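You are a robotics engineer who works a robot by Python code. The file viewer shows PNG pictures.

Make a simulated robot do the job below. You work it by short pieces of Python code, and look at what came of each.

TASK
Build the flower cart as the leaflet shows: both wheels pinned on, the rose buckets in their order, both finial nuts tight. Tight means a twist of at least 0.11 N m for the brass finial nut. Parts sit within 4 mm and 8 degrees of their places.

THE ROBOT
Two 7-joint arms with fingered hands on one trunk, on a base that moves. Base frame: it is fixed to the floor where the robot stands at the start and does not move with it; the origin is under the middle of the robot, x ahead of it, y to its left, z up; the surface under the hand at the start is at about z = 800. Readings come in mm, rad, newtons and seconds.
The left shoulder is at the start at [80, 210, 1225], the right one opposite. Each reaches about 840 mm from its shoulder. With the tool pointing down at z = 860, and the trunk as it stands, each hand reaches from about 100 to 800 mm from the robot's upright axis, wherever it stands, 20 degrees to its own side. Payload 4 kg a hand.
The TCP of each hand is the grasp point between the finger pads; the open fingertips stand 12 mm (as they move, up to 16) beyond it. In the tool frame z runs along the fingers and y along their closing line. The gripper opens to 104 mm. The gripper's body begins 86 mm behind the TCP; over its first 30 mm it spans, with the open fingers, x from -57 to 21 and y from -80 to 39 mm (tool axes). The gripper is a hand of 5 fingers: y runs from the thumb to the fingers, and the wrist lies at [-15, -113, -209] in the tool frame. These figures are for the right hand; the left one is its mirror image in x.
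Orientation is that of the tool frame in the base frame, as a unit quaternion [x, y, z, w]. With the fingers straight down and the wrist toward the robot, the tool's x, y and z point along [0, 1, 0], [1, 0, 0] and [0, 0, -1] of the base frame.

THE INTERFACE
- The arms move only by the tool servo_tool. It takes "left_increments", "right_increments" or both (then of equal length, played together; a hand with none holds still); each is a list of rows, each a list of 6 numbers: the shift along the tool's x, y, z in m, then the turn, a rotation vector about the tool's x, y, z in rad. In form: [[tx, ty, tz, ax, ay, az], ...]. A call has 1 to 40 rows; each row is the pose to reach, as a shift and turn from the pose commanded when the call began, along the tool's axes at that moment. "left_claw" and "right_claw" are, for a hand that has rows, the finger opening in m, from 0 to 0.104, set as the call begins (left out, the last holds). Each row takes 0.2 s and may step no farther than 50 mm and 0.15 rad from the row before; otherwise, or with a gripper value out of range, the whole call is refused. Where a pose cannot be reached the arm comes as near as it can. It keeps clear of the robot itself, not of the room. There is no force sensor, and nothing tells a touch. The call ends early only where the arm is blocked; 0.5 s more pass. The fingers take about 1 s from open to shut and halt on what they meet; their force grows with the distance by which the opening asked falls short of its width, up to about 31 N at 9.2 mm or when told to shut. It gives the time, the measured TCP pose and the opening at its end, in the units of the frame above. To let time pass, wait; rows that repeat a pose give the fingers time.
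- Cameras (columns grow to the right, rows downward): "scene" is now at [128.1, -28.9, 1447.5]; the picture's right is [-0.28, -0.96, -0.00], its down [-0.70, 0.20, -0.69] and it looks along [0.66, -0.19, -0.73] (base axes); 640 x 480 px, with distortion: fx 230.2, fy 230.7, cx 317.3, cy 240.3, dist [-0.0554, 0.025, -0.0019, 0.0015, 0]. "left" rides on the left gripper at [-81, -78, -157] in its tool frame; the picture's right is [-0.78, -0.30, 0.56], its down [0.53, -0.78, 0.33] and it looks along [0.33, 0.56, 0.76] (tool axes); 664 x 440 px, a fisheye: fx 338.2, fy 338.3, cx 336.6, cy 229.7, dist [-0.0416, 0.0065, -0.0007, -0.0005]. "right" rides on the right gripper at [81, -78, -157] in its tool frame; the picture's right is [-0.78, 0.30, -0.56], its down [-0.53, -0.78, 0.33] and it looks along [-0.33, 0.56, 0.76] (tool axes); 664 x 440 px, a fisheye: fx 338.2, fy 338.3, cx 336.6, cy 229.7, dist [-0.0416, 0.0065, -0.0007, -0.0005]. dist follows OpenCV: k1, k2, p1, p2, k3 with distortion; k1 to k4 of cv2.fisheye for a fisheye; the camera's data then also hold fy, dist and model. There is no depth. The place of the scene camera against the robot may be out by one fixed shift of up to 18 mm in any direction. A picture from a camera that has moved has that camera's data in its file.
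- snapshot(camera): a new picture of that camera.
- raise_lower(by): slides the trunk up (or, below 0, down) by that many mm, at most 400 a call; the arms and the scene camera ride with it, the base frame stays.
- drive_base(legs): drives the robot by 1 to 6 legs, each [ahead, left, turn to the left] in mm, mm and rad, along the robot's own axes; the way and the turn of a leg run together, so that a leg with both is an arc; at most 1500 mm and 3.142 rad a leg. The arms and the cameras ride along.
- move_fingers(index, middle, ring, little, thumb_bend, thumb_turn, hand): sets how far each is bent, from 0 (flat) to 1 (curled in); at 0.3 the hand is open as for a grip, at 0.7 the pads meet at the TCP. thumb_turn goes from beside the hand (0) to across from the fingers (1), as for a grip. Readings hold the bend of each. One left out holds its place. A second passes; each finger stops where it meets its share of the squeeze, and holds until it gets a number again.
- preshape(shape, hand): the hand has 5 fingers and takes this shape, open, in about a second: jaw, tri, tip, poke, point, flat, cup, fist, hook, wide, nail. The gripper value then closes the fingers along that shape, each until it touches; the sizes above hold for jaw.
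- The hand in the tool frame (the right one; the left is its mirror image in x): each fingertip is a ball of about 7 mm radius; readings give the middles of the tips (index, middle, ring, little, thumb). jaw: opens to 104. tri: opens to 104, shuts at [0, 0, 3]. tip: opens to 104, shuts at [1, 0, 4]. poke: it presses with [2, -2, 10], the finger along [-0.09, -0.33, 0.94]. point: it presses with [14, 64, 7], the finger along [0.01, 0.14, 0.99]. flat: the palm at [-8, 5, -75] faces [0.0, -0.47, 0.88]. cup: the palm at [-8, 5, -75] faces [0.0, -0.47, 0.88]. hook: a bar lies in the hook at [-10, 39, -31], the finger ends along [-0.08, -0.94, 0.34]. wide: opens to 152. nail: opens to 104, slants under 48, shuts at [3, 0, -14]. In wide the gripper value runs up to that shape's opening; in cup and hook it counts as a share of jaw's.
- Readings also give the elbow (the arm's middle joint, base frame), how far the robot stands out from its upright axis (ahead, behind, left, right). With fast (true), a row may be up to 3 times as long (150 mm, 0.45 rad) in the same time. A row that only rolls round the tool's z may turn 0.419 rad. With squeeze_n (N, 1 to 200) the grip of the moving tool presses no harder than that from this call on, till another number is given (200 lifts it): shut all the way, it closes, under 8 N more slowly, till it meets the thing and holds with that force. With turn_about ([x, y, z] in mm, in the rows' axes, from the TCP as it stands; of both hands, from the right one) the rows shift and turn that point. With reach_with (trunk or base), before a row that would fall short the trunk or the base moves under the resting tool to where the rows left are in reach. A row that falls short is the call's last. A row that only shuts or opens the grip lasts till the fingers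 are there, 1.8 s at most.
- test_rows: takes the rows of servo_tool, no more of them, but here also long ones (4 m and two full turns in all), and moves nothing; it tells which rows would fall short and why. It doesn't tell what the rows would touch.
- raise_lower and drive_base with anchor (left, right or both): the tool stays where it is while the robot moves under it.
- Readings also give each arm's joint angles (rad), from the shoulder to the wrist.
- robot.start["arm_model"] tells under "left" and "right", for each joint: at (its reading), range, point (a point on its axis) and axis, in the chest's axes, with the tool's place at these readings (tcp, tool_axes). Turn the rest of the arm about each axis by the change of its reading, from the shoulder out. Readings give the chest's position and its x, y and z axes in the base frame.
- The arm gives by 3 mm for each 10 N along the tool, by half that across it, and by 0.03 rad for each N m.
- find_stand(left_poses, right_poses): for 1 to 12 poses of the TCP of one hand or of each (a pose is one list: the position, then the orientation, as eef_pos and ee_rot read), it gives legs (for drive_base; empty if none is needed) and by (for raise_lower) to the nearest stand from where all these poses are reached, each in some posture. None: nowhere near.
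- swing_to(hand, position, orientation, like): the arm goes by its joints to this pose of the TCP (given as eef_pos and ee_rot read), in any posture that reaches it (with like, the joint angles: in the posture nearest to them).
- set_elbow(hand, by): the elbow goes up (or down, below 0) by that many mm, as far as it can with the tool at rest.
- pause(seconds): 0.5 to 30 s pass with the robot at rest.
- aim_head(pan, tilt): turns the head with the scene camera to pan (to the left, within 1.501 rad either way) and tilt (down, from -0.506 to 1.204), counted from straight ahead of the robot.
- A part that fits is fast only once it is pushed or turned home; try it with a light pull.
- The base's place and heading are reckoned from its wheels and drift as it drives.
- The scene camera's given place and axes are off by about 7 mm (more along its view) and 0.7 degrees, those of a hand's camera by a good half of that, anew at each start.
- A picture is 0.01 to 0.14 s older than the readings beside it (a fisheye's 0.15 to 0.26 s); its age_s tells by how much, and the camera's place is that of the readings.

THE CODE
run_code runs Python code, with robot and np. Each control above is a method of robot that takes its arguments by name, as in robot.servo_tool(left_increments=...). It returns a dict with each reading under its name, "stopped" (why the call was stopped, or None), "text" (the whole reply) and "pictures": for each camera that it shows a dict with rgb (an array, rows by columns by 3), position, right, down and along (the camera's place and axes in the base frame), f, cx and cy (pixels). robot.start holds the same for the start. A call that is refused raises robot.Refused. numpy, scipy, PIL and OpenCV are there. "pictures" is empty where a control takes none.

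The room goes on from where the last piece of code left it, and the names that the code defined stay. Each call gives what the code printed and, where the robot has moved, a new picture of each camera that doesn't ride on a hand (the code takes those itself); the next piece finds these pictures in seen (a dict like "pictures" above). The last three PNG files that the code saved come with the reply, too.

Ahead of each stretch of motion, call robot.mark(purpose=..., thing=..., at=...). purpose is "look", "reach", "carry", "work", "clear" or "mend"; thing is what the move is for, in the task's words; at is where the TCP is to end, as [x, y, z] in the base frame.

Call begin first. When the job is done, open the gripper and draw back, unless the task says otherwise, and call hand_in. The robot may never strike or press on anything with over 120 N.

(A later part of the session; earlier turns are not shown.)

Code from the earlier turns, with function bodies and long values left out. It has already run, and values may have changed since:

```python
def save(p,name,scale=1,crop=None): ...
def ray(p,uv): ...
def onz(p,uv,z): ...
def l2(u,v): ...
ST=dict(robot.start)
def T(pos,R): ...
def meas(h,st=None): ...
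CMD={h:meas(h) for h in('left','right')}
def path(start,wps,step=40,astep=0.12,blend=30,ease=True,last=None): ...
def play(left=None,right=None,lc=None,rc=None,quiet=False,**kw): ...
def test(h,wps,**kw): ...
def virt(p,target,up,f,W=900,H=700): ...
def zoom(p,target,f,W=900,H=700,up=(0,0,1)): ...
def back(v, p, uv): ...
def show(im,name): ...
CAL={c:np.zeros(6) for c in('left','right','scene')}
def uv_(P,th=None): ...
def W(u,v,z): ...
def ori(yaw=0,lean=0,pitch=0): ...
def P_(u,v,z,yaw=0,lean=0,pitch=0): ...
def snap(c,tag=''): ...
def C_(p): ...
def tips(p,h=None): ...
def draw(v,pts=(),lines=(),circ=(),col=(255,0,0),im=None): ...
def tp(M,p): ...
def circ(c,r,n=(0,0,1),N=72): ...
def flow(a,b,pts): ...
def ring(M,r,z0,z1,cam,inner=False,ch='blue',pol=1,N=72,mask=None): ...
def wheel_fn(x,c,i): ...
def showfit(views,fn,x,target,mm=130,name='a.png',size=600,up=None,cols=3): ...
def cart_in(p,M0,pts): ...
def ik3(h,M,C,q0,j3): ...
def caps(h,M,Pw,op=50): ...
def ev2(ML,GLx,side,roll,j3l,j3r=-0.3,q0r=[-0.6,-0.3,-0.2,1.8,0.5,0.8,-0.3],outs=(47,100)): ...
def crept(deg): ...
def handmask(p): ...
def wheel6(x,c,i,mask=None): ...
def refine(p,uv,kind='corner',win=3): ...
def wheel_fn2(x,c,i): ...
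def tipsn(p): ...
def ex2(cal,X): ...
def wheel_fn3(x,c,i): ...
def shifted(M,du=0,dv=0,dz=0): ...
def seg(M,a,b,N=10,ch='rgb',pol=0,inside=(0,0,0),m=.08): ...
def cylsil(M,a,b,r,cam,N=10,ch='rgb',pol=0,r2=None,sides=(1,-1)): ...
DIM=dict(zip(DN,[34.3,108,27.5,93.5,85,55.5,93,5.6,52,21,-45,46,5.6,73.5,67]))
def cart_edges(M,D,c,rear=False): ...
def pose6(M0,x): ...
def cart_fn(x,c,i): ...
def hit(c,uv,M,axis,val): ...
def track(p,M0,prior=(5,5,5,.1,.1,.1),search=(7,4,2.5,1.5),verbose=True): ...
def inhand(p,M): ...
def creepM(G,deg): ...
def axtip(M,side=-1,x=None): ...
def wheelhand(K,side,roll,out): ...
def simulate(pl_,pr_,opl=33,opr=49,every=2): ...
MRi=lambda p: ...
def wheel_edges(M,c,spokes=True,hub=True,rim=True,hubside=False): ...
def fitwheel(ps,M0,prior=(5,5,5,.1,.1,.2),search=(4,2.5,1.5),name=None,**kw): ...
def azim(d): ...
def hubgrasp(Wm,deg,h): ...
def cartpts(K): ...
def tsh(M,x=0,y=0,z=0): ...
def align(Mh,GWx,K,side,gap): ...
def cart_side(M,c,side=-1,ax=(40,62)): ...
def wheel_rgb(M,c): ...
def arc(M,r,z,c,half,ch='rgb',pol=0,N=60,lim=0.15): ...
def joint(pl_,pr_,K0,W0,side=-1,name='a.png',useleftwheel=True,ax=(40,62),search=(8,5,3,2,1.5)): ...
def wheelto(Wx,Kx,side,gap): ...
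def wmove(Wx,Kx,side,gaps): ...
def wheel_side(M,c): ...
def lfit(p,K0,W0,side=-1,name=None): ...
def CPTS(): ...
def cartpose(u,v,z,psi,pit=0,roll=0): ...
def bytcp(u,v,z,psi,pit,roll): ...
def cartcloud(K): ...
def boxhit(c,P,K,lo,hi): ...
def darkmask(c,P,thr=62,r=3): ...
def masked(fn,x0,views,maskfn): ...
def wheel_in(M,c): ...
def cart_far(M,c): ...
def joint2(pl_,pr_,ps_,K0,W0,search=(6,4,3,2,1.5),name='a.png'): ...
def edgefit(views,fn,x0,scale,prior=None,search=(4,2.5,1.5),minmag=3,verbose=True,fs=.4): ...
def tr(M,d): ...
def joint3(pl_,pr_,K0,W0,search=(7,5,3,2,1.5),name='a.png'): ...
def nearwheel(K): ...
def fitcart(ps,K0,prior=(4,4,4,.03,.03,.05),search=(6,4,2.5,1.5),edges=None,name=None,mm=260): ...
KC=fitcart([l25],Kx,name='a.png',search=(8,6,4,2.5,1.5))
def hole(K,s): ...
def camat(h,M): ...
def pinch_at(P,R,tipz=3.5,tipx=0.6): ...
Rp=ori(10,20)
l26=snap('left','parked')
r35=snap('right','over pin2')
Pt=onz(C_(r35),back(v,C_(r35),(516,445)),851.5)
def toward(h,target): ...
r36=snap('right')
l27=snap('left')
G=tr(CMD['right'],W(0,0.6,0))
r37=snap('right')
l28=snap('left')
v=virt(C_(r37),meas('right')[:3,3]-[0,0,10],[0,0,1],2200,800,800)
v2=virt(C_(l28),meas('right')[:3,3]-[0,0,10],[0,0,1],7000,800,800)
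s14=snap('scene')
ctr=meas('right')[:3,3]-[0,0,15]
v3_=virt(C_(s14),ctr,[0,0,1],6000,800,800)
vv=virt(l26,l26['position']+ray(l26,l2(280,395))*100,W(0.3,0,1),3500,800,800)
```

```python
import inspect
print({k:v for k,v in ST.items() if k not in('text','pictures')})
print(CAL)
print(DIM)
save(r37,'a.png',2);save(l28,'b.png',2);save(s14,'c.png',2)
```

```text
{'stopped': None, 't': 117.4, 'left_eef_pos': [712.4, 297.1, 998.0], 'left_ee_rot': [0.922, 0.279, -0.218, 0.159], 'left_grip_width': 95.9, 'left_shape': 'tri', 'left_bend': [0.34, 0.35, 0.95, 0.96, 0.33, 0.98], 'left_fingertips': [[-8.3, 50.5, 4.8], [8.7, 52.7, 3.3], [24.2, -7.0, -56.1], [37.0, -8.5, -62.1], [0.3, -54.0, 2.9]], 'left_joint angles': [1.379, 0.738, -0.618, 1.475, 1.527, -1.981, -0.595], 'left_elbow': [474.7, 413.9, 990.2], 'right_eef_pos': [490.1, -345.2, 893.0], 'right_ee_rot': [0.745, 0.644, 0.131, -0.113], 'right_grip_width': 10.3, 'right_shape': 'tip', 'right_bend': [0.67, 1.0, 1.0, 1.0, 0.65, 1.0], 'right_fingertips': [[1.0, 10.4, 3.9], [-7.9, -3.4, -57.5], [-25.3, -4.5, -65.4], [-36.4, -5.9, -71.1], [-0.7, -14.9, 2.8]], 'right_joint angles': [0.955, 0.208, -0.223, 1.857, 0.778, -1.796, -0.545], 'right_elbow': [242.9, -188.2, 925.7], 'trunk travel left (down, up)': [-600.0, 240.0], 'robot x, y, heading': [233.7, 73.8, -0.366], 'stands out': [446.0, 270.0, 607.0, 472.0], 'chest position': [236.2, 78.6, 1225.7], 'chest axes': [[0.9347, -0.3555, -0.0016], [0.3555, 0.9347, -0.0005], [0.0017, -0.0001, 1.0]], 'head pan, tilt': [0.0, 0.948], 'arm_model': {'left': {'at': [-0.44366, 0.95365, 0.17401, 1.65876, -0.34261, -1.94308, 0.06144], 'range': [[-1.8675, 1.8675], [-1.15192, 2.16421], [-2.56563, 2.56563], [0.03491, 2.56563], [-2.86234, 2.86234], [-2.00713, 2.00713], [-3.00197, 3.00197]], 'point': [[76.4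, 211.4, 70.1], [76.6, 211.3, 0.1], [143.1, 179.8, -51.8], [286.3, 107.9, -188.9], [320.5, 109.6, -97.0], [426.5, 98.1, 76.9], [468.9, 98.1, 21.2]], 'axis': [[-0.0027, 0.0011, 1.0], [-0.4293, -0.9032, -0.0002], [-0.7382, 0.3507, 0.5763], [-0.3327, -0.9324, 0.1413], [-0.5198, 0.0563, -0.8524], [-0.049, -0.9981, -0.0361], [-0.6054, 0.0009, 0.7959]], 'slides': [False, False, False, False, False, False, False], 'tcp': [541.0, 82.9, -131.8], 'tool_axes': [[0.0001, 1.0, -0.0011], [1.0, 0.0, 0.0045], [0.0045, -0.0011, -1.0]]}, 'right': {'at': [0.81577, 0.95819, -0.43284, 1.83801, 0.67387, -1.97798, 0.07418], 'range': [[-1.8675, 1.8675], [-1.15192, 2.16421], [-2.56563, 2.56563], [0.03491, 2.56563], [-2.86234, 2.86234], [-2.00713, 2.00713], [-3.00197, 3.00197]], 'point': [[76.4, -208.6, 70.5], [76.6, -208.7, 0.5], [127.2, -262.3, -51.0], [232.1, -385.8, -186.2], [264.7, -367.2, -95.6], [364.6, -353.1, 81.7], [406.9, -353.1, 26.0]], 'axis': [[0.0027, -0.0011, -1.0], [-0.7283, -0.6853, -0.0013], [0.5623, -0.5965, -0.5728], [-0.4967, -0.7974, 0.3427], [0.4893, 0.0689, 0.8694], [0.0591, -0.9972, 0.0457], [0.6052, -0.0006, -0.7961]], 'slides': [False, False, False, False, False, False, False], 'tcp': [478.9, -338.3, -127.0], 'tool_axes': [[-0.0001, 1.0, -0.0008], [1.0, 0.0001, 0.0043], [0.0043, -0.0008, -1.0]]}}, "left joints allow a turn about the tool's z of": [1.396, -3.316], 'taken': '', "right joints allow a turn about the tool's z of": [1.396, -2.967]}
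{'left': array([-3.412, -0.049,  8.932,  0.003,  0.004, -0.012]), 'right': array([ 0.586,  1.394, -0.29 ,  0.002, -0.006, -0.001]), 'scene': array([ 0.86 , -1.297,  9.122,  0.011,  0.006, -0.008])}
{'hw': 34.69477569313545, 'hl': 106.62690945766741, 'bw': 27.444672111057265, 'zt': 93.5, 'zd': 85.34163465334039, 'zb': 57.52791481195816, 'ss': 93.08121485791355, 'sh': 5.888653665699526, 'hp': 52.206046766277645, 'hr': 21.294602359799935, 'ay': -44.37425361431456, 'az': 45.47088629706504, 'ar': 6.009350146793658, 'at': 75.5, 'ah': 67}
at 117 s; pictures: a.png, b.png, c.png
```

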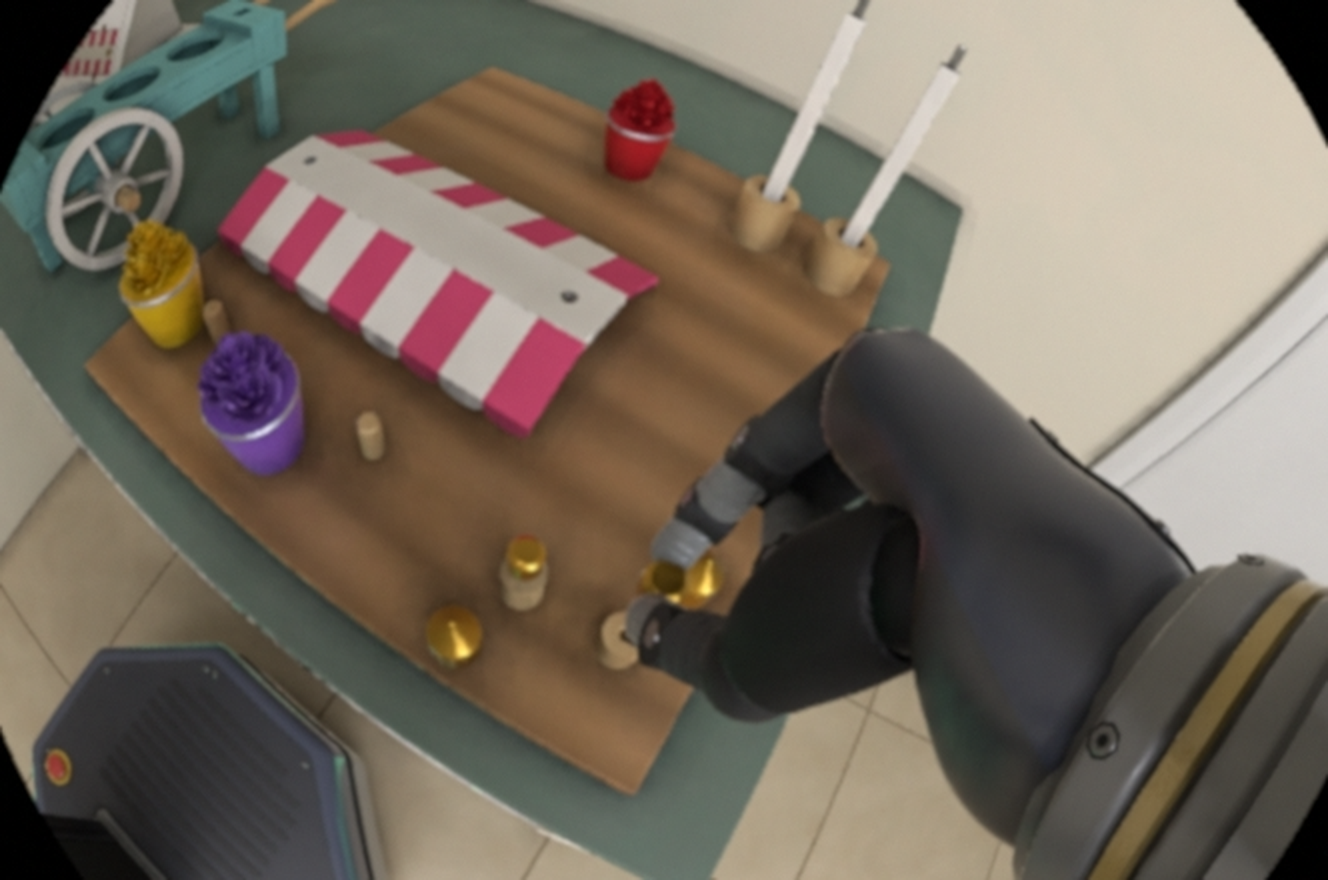

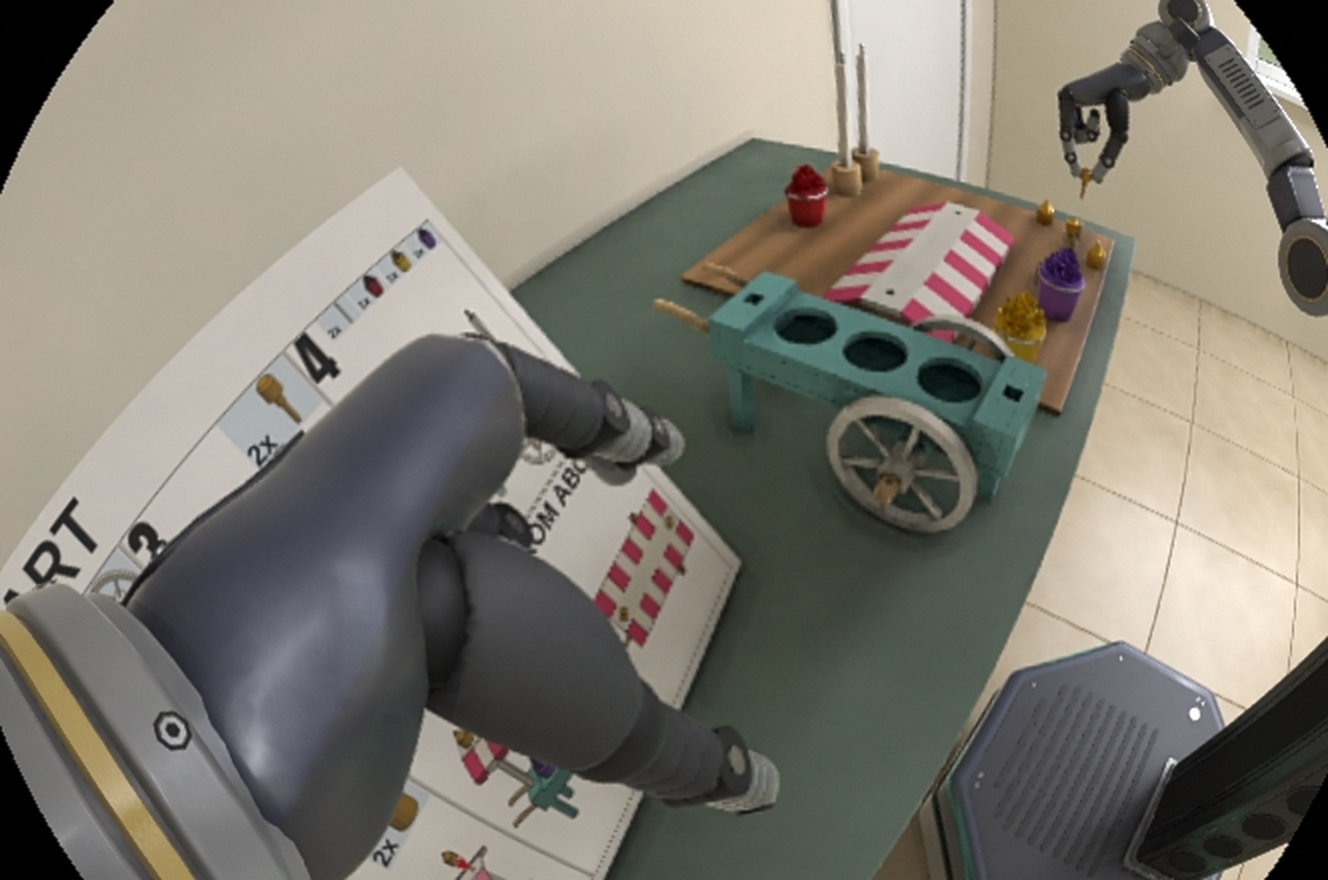

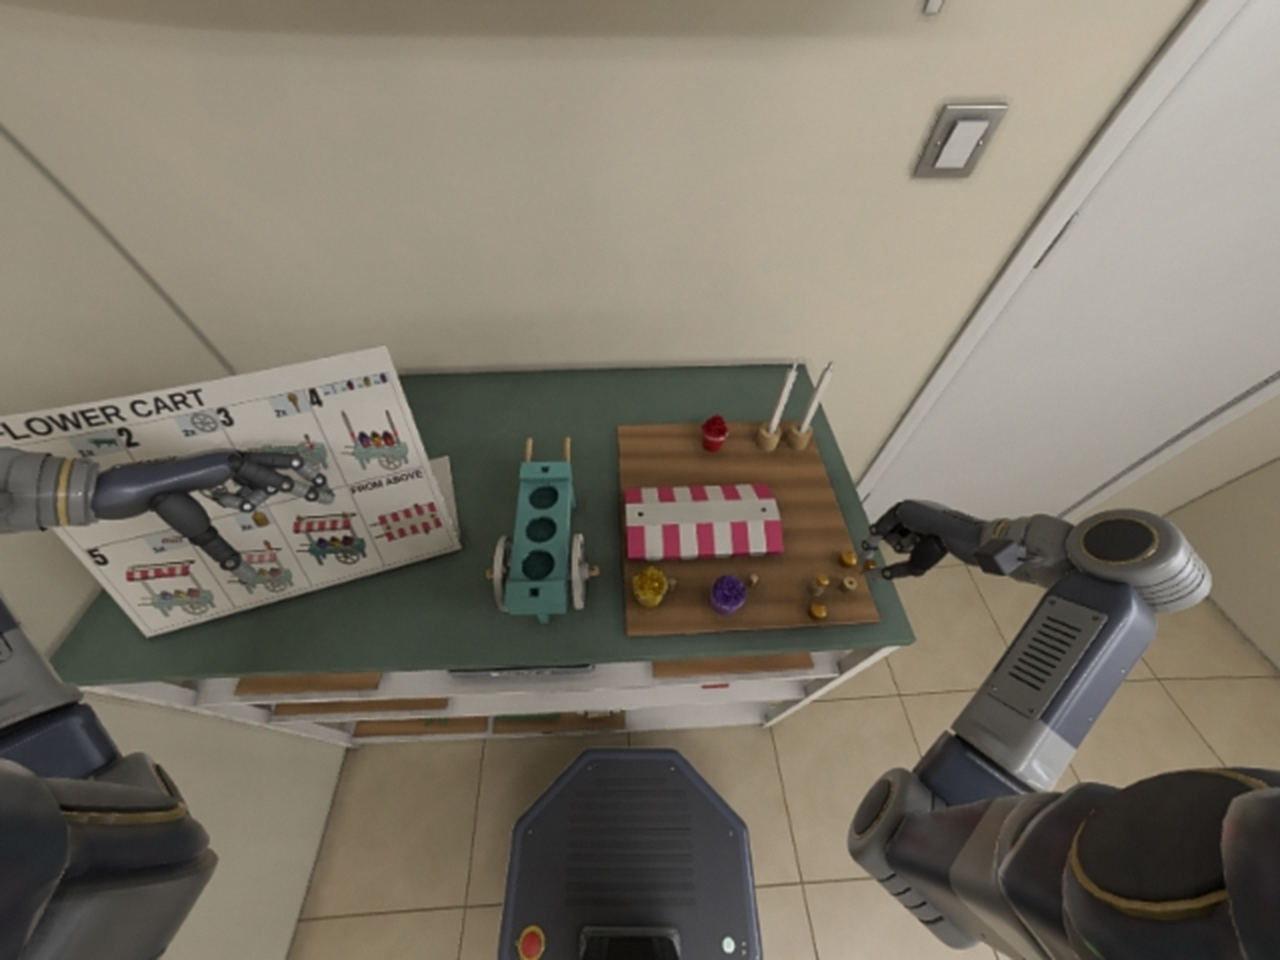

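```python
S1=P_(590,125,935,10,20)
wp=[P_(577,-120,935,10,20),S1]
print(test('right',wp+[P_(598,187,900,-20,20),P_(598,187,868,-20,20)]))
robot.mark(purpose='carry',thing='pin for the right wheel',at=list(S1[:3,3]))
ps=path(CMD['right'],wp,step=32,blend=40);play(right=ps+[ps[-1]])
r38=snap('right');l29=snap('left')
save(r38,'a.png',2)
m=meas('right');c=C_(l29)
v=zoom(c,m[:3,3]+[0,0,-15],4000,800,800);show(v['rgb'],'b.png')
c=C_(r38);v=virt(c,hole(KC,1),-c['down'],2500,900,900);show(draw(v,pts=[hole(KC,1)]),'c.png')
print(ST['right_fingertips'],ST['right_grip_width'])
```

```text
every row is in reach
right fingertips at the last pose, as now bent (base frame): [[636.0, -16.0, 865.0], [607.0, -31.0, 920.0], [595.0, -45.0, 921.0], [585.0, -54.0, 922.0], [616.0, -2.0, 866.0]]
right pos [597.9 -67.1 934.5] err [-1.3  1.6 -0.5] rot err [ 0.    -0.001  0.   ] grip 9.6 q [0.258, 0.147, -0.717, 2.126, 0.195, -1.51, 0.454]
[[1.0, 10.4, 3.9], [-9.6, -2.9, -55.4], [-24.8, -5.1, -63.3], [-37.0, -6.9, -67.9], [-0.7, -14.9, 2.8]] 9.6
at 120 s; pictures: scene, a.png, b.png, c.png
```

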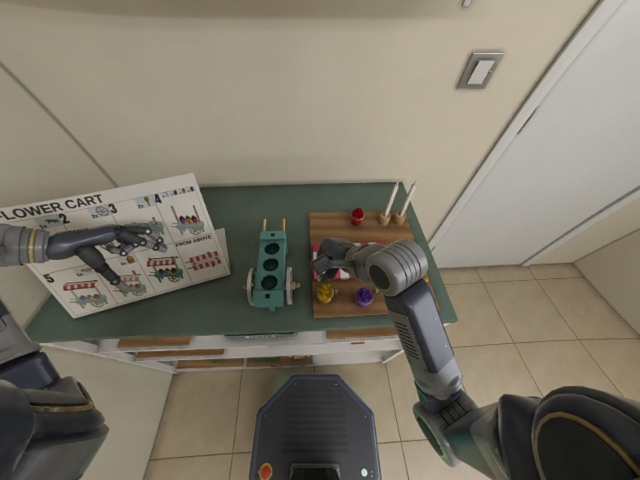

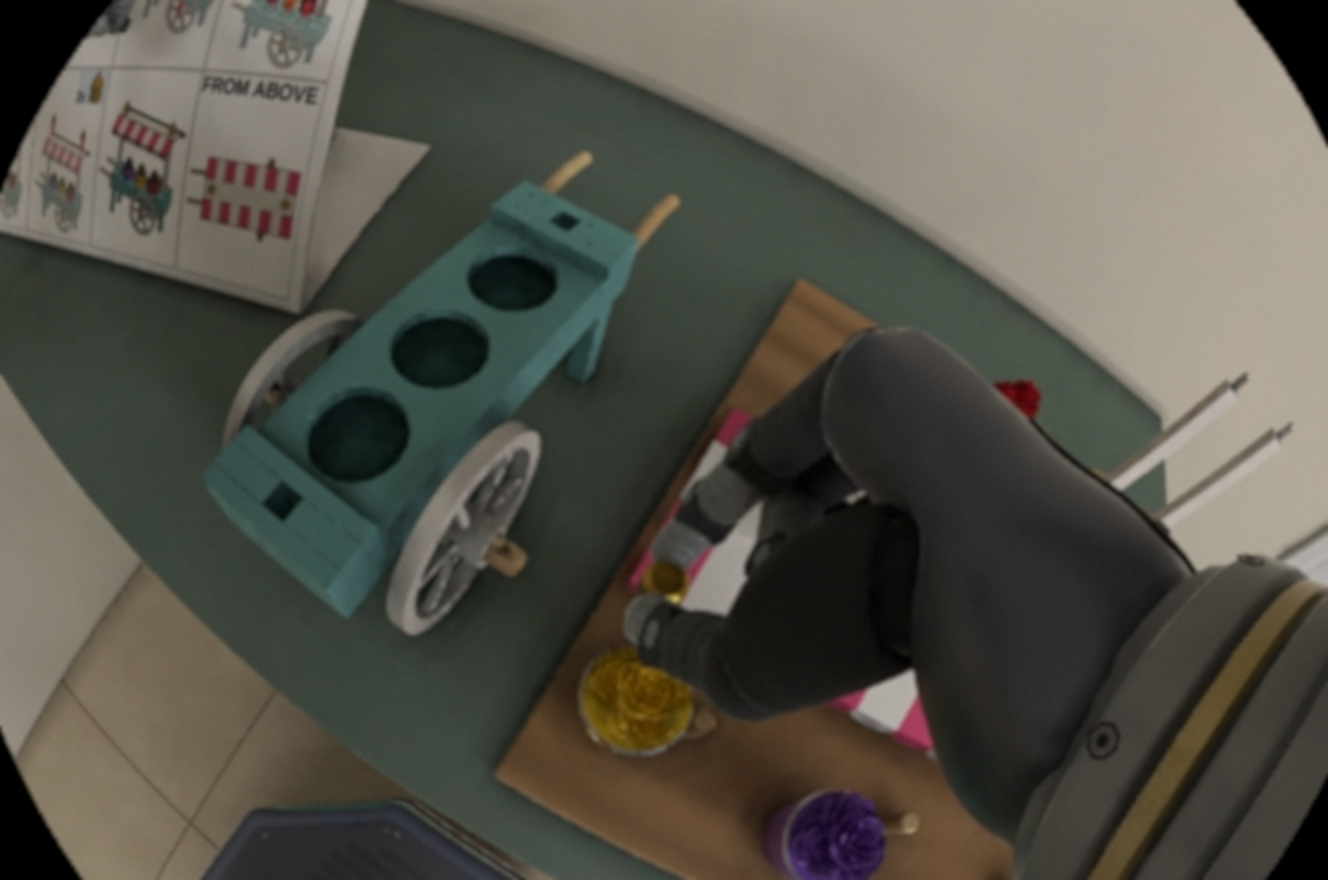

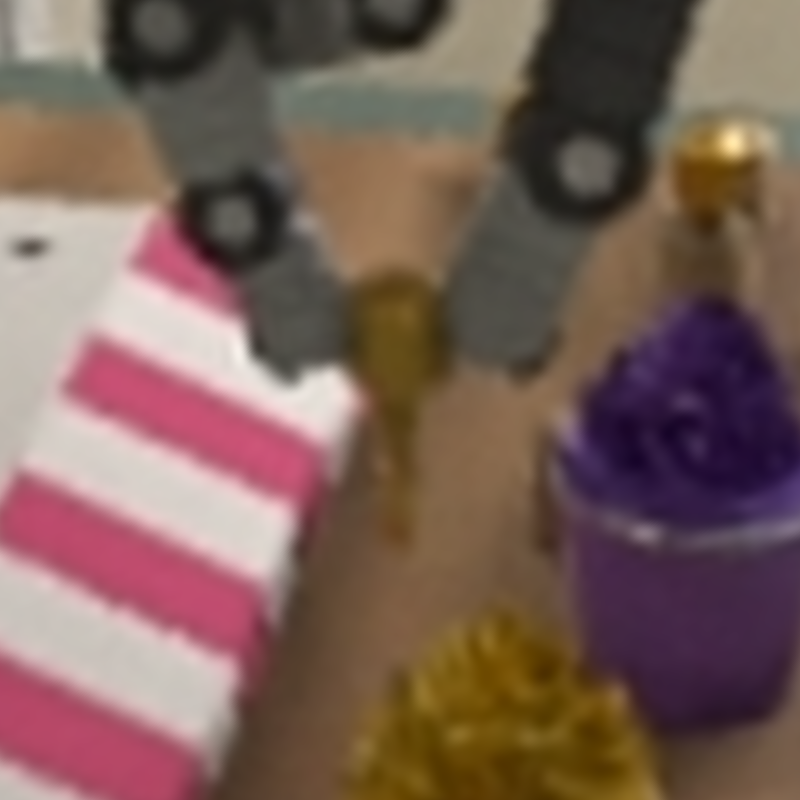

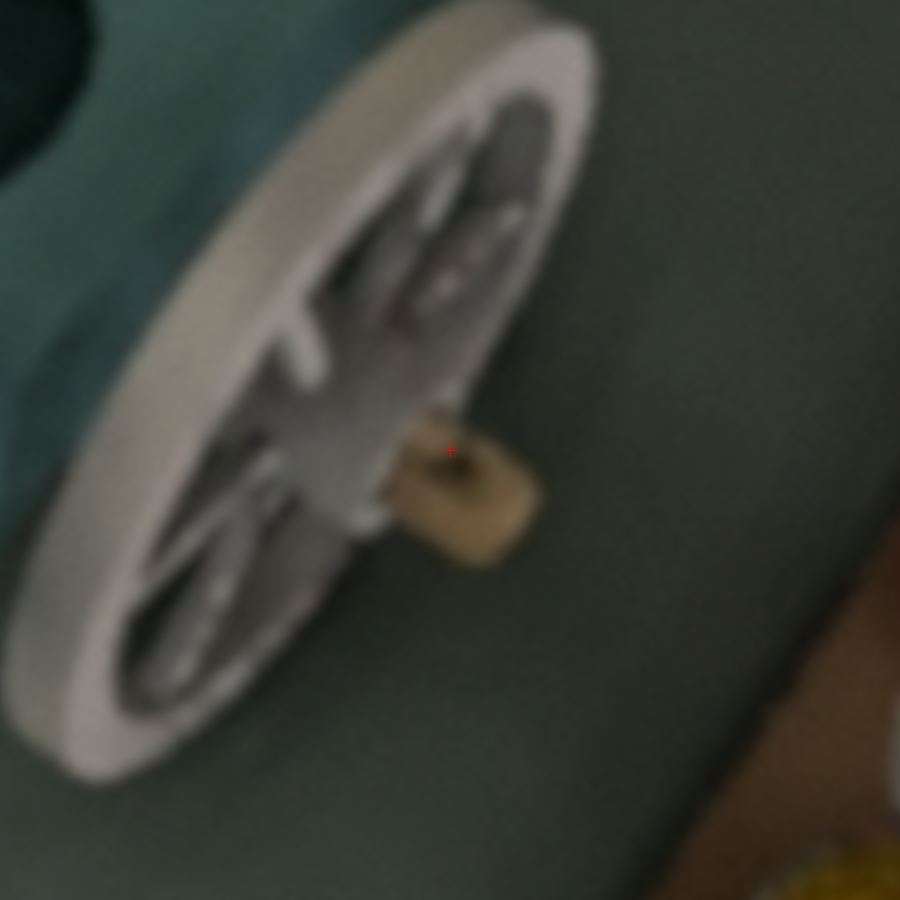

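```python
def avg(cam,n=4):
    ps=[snap(cam) for _ in range(n)];p=dict(ps[-1]);p['rgb']=np.clip(np.mean([q['rgb'].astype(float) for q in ps],0)+.5,0,255).astype(np.uint8);return p
r38=avg('right');l29=avg('left')
m=meas('right');c=C_(l29)
v=zoom(c,m[:3,3]+[0,0,-15],4000,600,600);im=v['rgb'].astype(float)
y=(im[...,0]+im[...,1])/2-im[...,2];y=np.clip((y/(im.sum(2)/3+10))*200,0,255).astype(np.uint8)
show(np.hstack([draw(v,pts=list(tips(r38))[::4]),np.dstack([y]*3)]),'b.png')
c=C_(r38);v=virt(c,hole(KC,1),W(0,1,0),6000,600,600);v2=virt(c,m[:3,3],W(0,1,0),4000,600,600)
show(np.hstack([np.clip(draw(v,pts=[hole(KC,1)]).astype(float)*1.6,0,255).astype(np.uint8),np.clip(draw(v2,pts=list(tips(r38))[::4]).astype(float)*1.6,0,255).astype(np.uint8)]),'c.png')
```

```text
at 120 s; pictures: b.png, c.png
```

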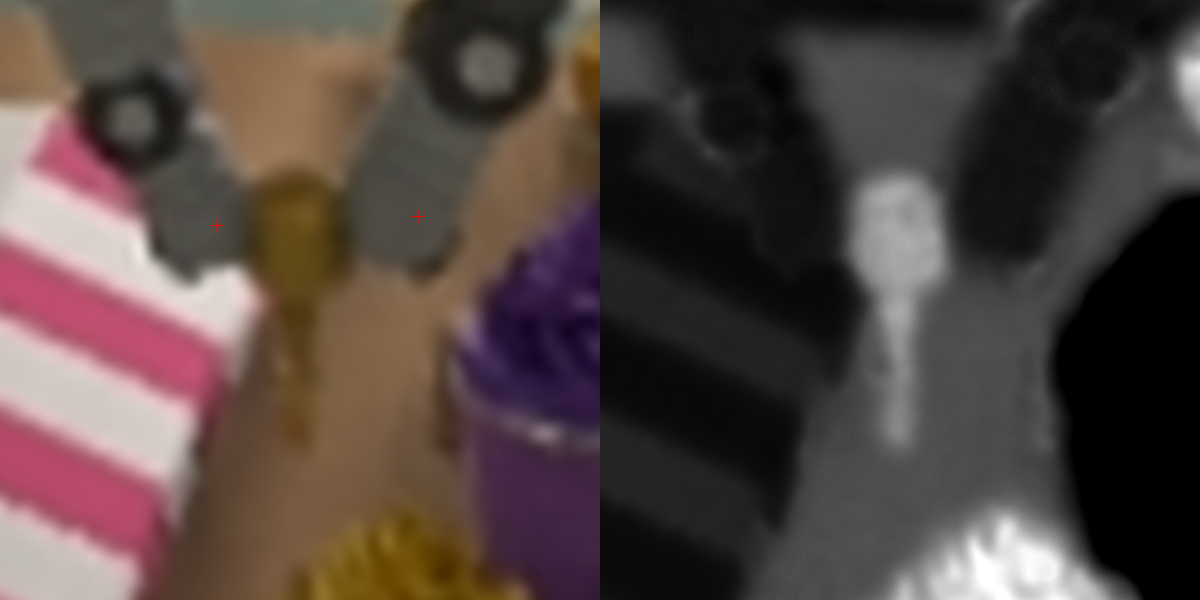

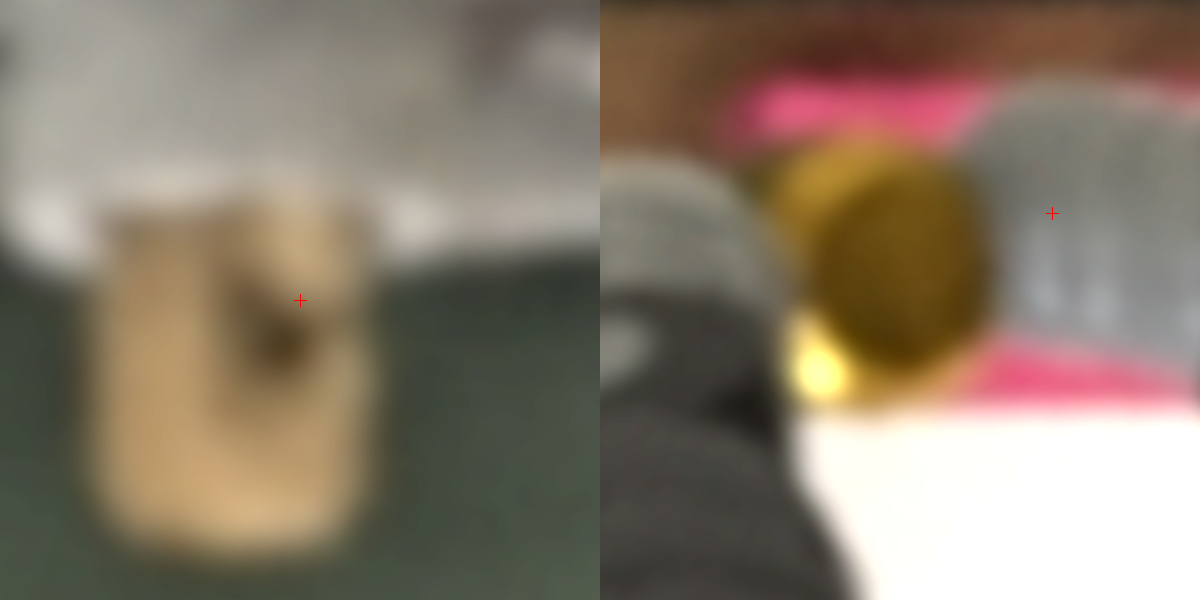

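```python
Kr=fitcart([r38],KC);Kl=fitcart([l29],KC)
print(uv_(hole(Kr,1)),uv_(hole(Kl,1)),uv_(m[:3,3]))
cr=C_(r38);cl=C_(l29)
tt=tips(r38);mid=(tt[0]+tt[4])/2;print('mid',uv_(mid))
top=onz(cr,back(v2,cr,(903-600,262)),mid[2]+5.5);print('top',uv_(top))
def pinlines(top,d=np.array([0,0,-1.])):
    return [circ(top,4.9,d),circ(top+d*1.5,6.4,d),circ(top+d*12,6.4,d),[top,top+d*37],circ(top+d*35,2,d)]
v2=virt(cr,m[:3,3],W(0,1,0),4000,600,600);v2['rgb']=np.clip(v2['rgb']*1.3,0,255).astype(np.uint8)
vl=zoom(cl,m[:3,3]+[0,0,-15],4000,600,600)
show(np.hstack([draw(v2,lines=pinlines(top)),draw(vl,lines=pinlines(top))]),'b.png')
v=virt(cr,hole(Kr,1),W(0,1,0),6000,600,600);v['rgb']=np.clip(v['rgb']*1.6,0,255).astype(np.uint8)
def holelines(K,s,rs=(2.5,4.5)):
    t=np.linspace(0,2*np.pi,50);L=[]
    for r in rs:
        x,y=r*np.cos(t),r*np.sin(t);L.append(np.array([tp(K,[s*DIM['ah']+a,DIM['ay']+b,DIM['az']+(np.sqrt(36-b*b) if r>3 else 3.5)]) for a,b in zip(x,y)]))
    for xx in(60,75.5):L.append(circ(tp(K,[s*xx,DIM['ay'],DIM['az']]),6,K[:3,0]))
    return L
vl2=zoom(cl,hole(Kl,-1),6000,600,600)
show(np.hstack([draw(v,lines=holelines(Kr,1)),draw(vl2,lines=holelines(Kl,-1)),vl2['rgb']]),'c.png')
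```

```text
n 199 med 0.21 in 0.89
cart axle [597.5 253.  848.7] x [ 0.009 -1.     0.008] y [ 1.     0.009 -0.004]
n 237 med 0.2 in 0.89
cart axle [598.3 255.3 849.6] x [-0.    -1.     0.007] y [ 1.    -0.     0.003]
[598.116 186.044 854.763] [598.264 188.374 855.691] [588.279 126.151 934.5  ]
mid [585.843 127.028 931.401]
top [587.313 128.048 936.901]
at 120 s; pictures: b.png, c.png
```

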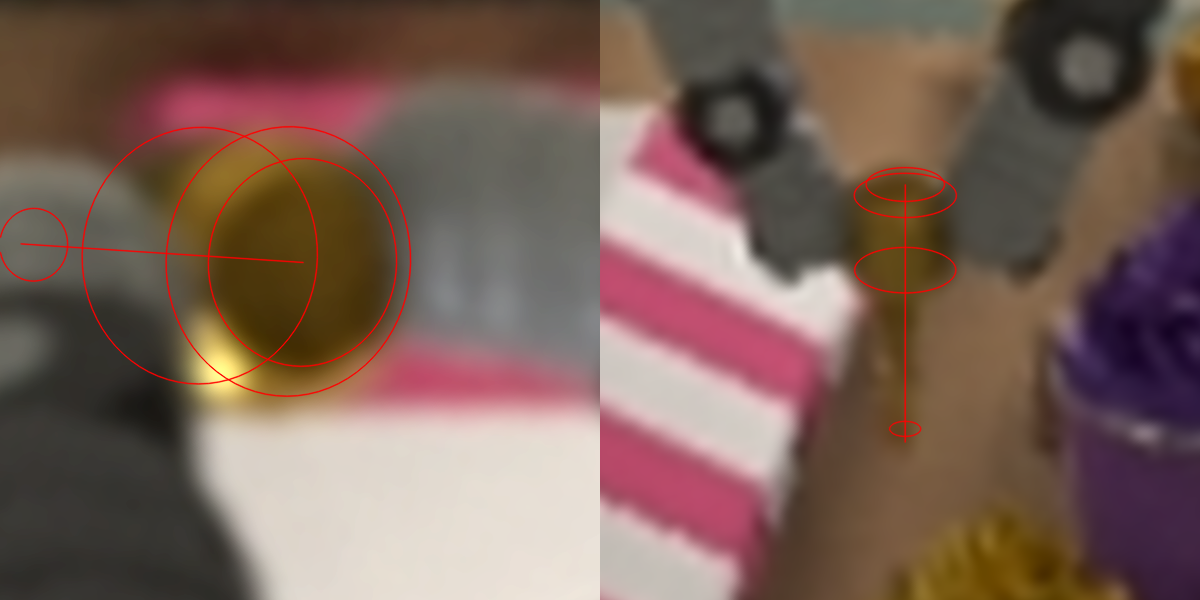

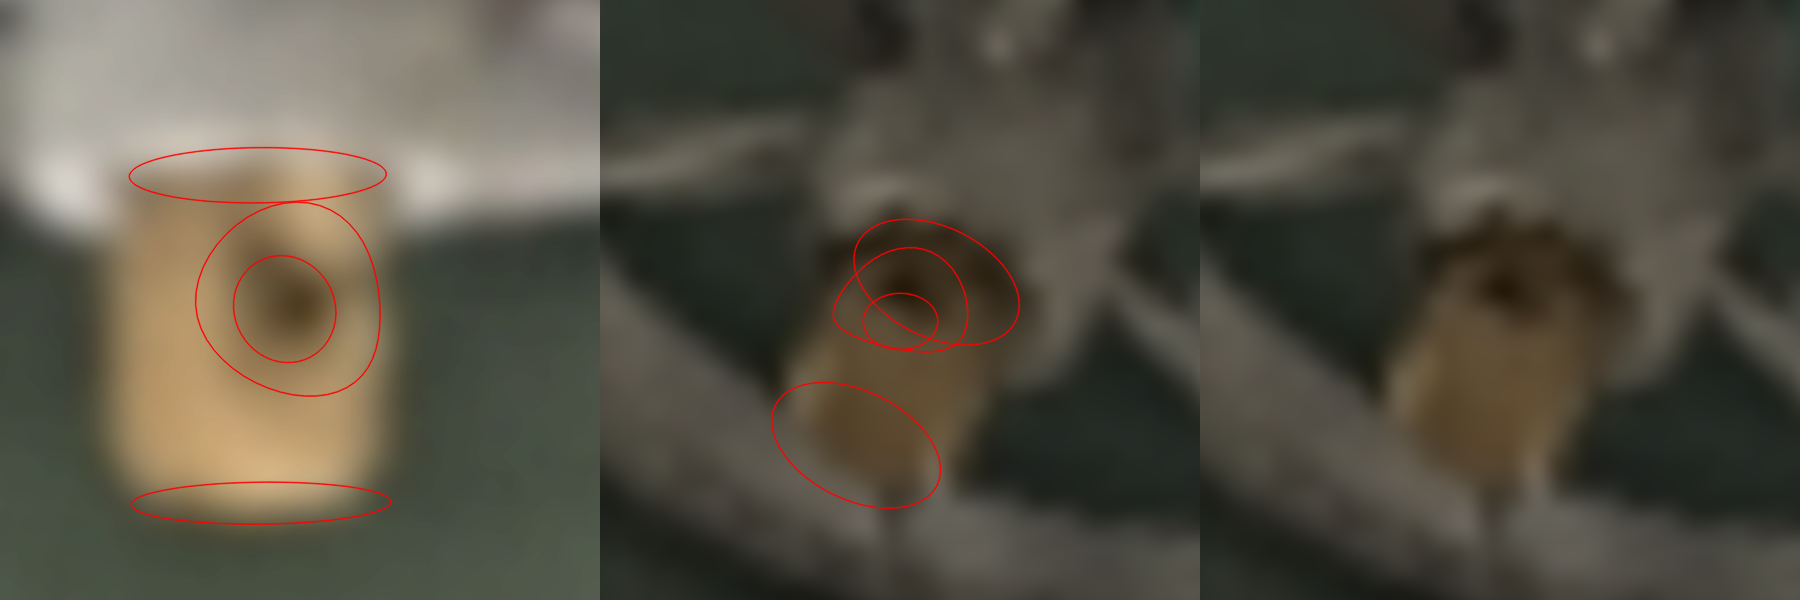

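```python
topH=tp(np.linalg.inv(m),top);print(topH)
def pinpose(topH,topW,R): return T(np.array(topW)-R@topH,R)
Hr=hole(Kr,1)+W(0.3,0,0)
Rg=ori(-20,20)
Mt=pinpose(topH,Hr+[0,0,71],Rg)
off=CMD['right'][:3,3]-m[:3,3];print(off)
S2=tr(Mt,off)
robot.mark(purpose='carry',thing='pin for the right wheel',at=list(S2[:3,3]))
ps=path(CMD['right'],[S2],step=22,astep=.13);play(right=ps+[ps[-1]])
r39=avg('right');l30=avg('left');m=meas('right')
Kr2=fitcart([r39],Kr);top=tp(m,topH);print('top',uv_(top),'hole',uv_(hole(Kr2,1)))
cr=C_(r39);cl=C_(l30)
save(r39,'a.png',2)
v2=virt(cr,m[:3,3],W(0,1,0),4000,600,600);v2['rgb']=np.clip(v2['rgb']*1.3,0,255).astype(np.uint8)
vl=zoom(cl,m[:3,3]+[0,0,-15],4000,600,600)
def yel(v):
    im=v['rgb'].astype(float);y=(im[...,0]+im[...,1])/2-im[...,2];return np.dstack([np.clip((y/(im.sum(2)/3+10))*200,0,255).astype(np.uint8)]*3)
show(np.hstack([draw(v2,lines=pinlines(top)+holelines(Kr2,1)),vl['rgb'],draw(vl,lines=pinlines(top),im=yel(vl))]),'b.png')
```

```text
[ 2.735 -0.619 -1.56 ]
[ 1.266 -1.638  0.5  ]
right pos [626.5 -14.6 925. ] err [-0.5  2.5  1.1] rot err [-0.003  0.001  0.005] grip 9.2 q [-0.094, 0.337, -0.895, 1.951, -0.293, -1.686, 1.342]
n 208 med 0.33 in 0.73
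cart axle [596.3 253.5 849.8] x [ 0.006 -1.     0.004] y [ 1.     0.006 -0.009]
top [598.842 187.147 927.395] hole [596.807 186.485 855.631]
at 122 s; pictures: scene, a.png, b.png
```

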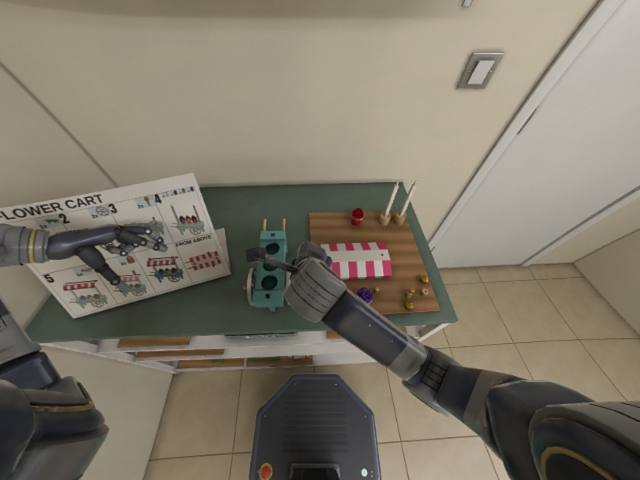

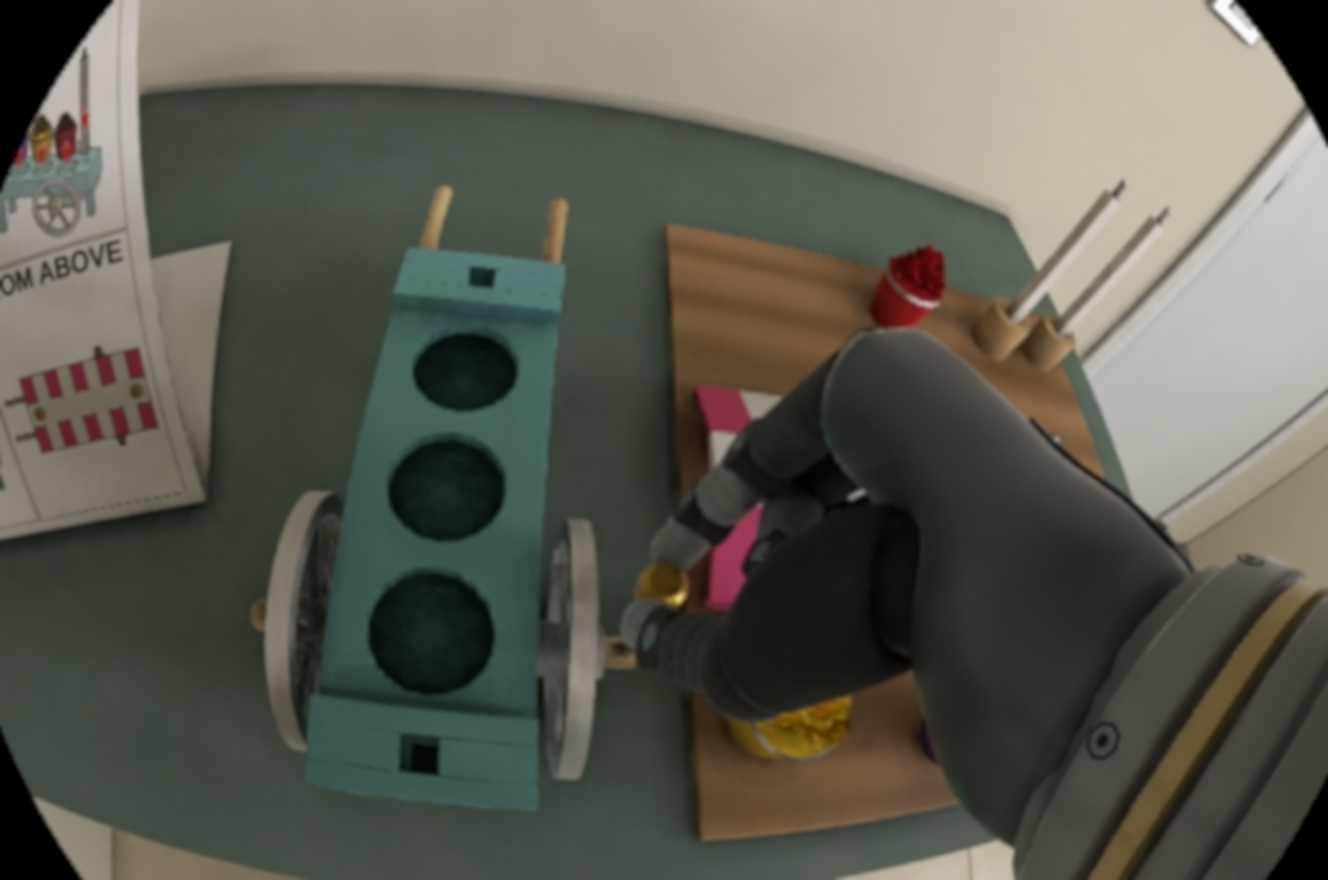

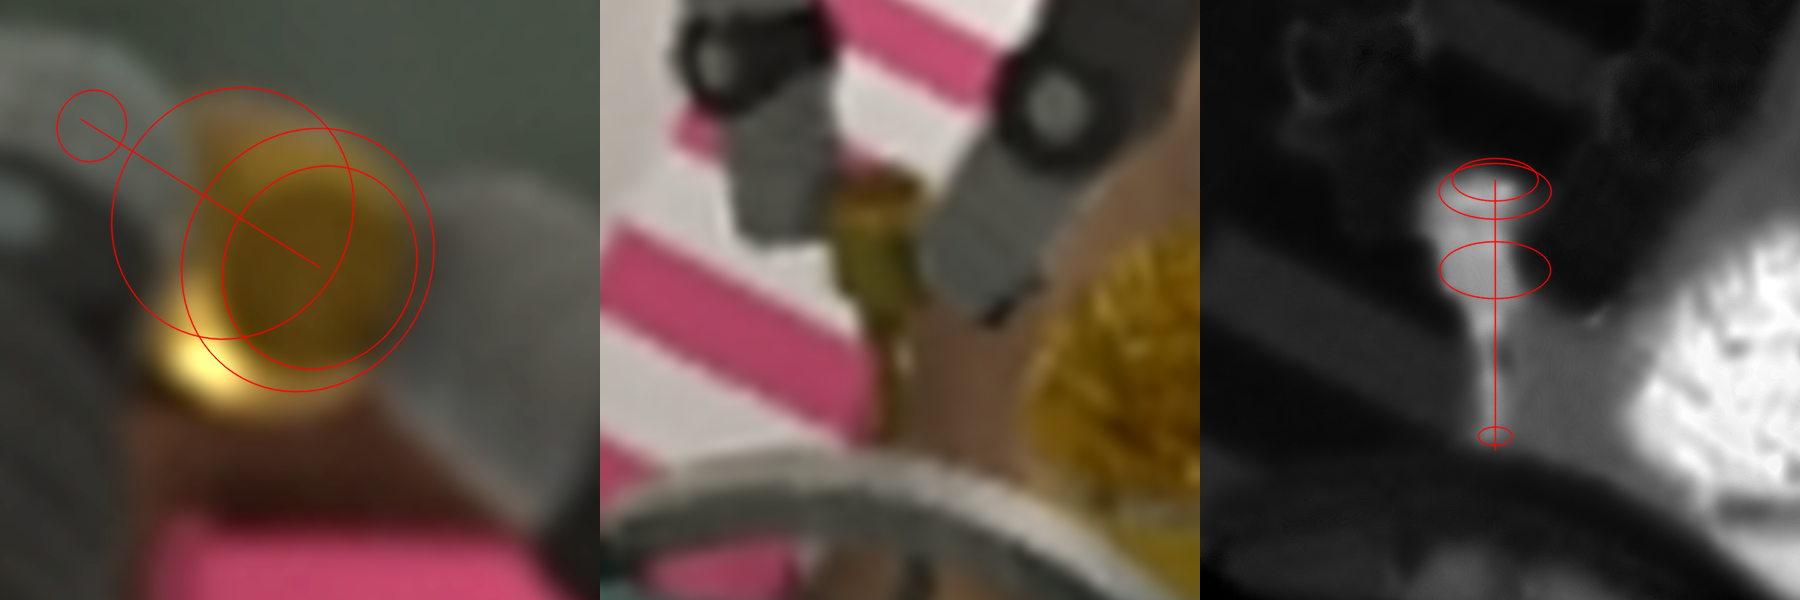

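```python
ims=[]
for p in(l28,l29,l30):
    c=C_(p);mm=meas('right',p['st']);t0=tp(mm,topH);d=np.linalg.norm(t0-c['position'])
    v=zoom(c,t0+[0,0,-18],d*14,420,700)
    im=np.clip(v['rgb']*1.5,0,255).astype(np.uint8);y=yel(v)
    for k in range(0,420,70):
        for a in(im,y): a[::8,k]=(0,255,255)
    ims.append(np.vstack([im,y]))
show(np.hstack(ims),'b.png')
ims=[]
for p in(r37,r38,r39):
    c=C_(p);mm=meas('right',p['st']);t0=tp(mm,topH)
    v=virt(c,t0+[0,0,-4],(0,0,1),4500,500,600);v['rgb']=np.clip(v['rgb']*1.3,0,255).astype(np.uint8)
    ims.append(np.vstack([v['rgb'],draw(v,lines=pinlines(t0))]))
show(np.hstack(ims),'c.png')
```

```text
at 122 s; pictures: b.png, c.png
```

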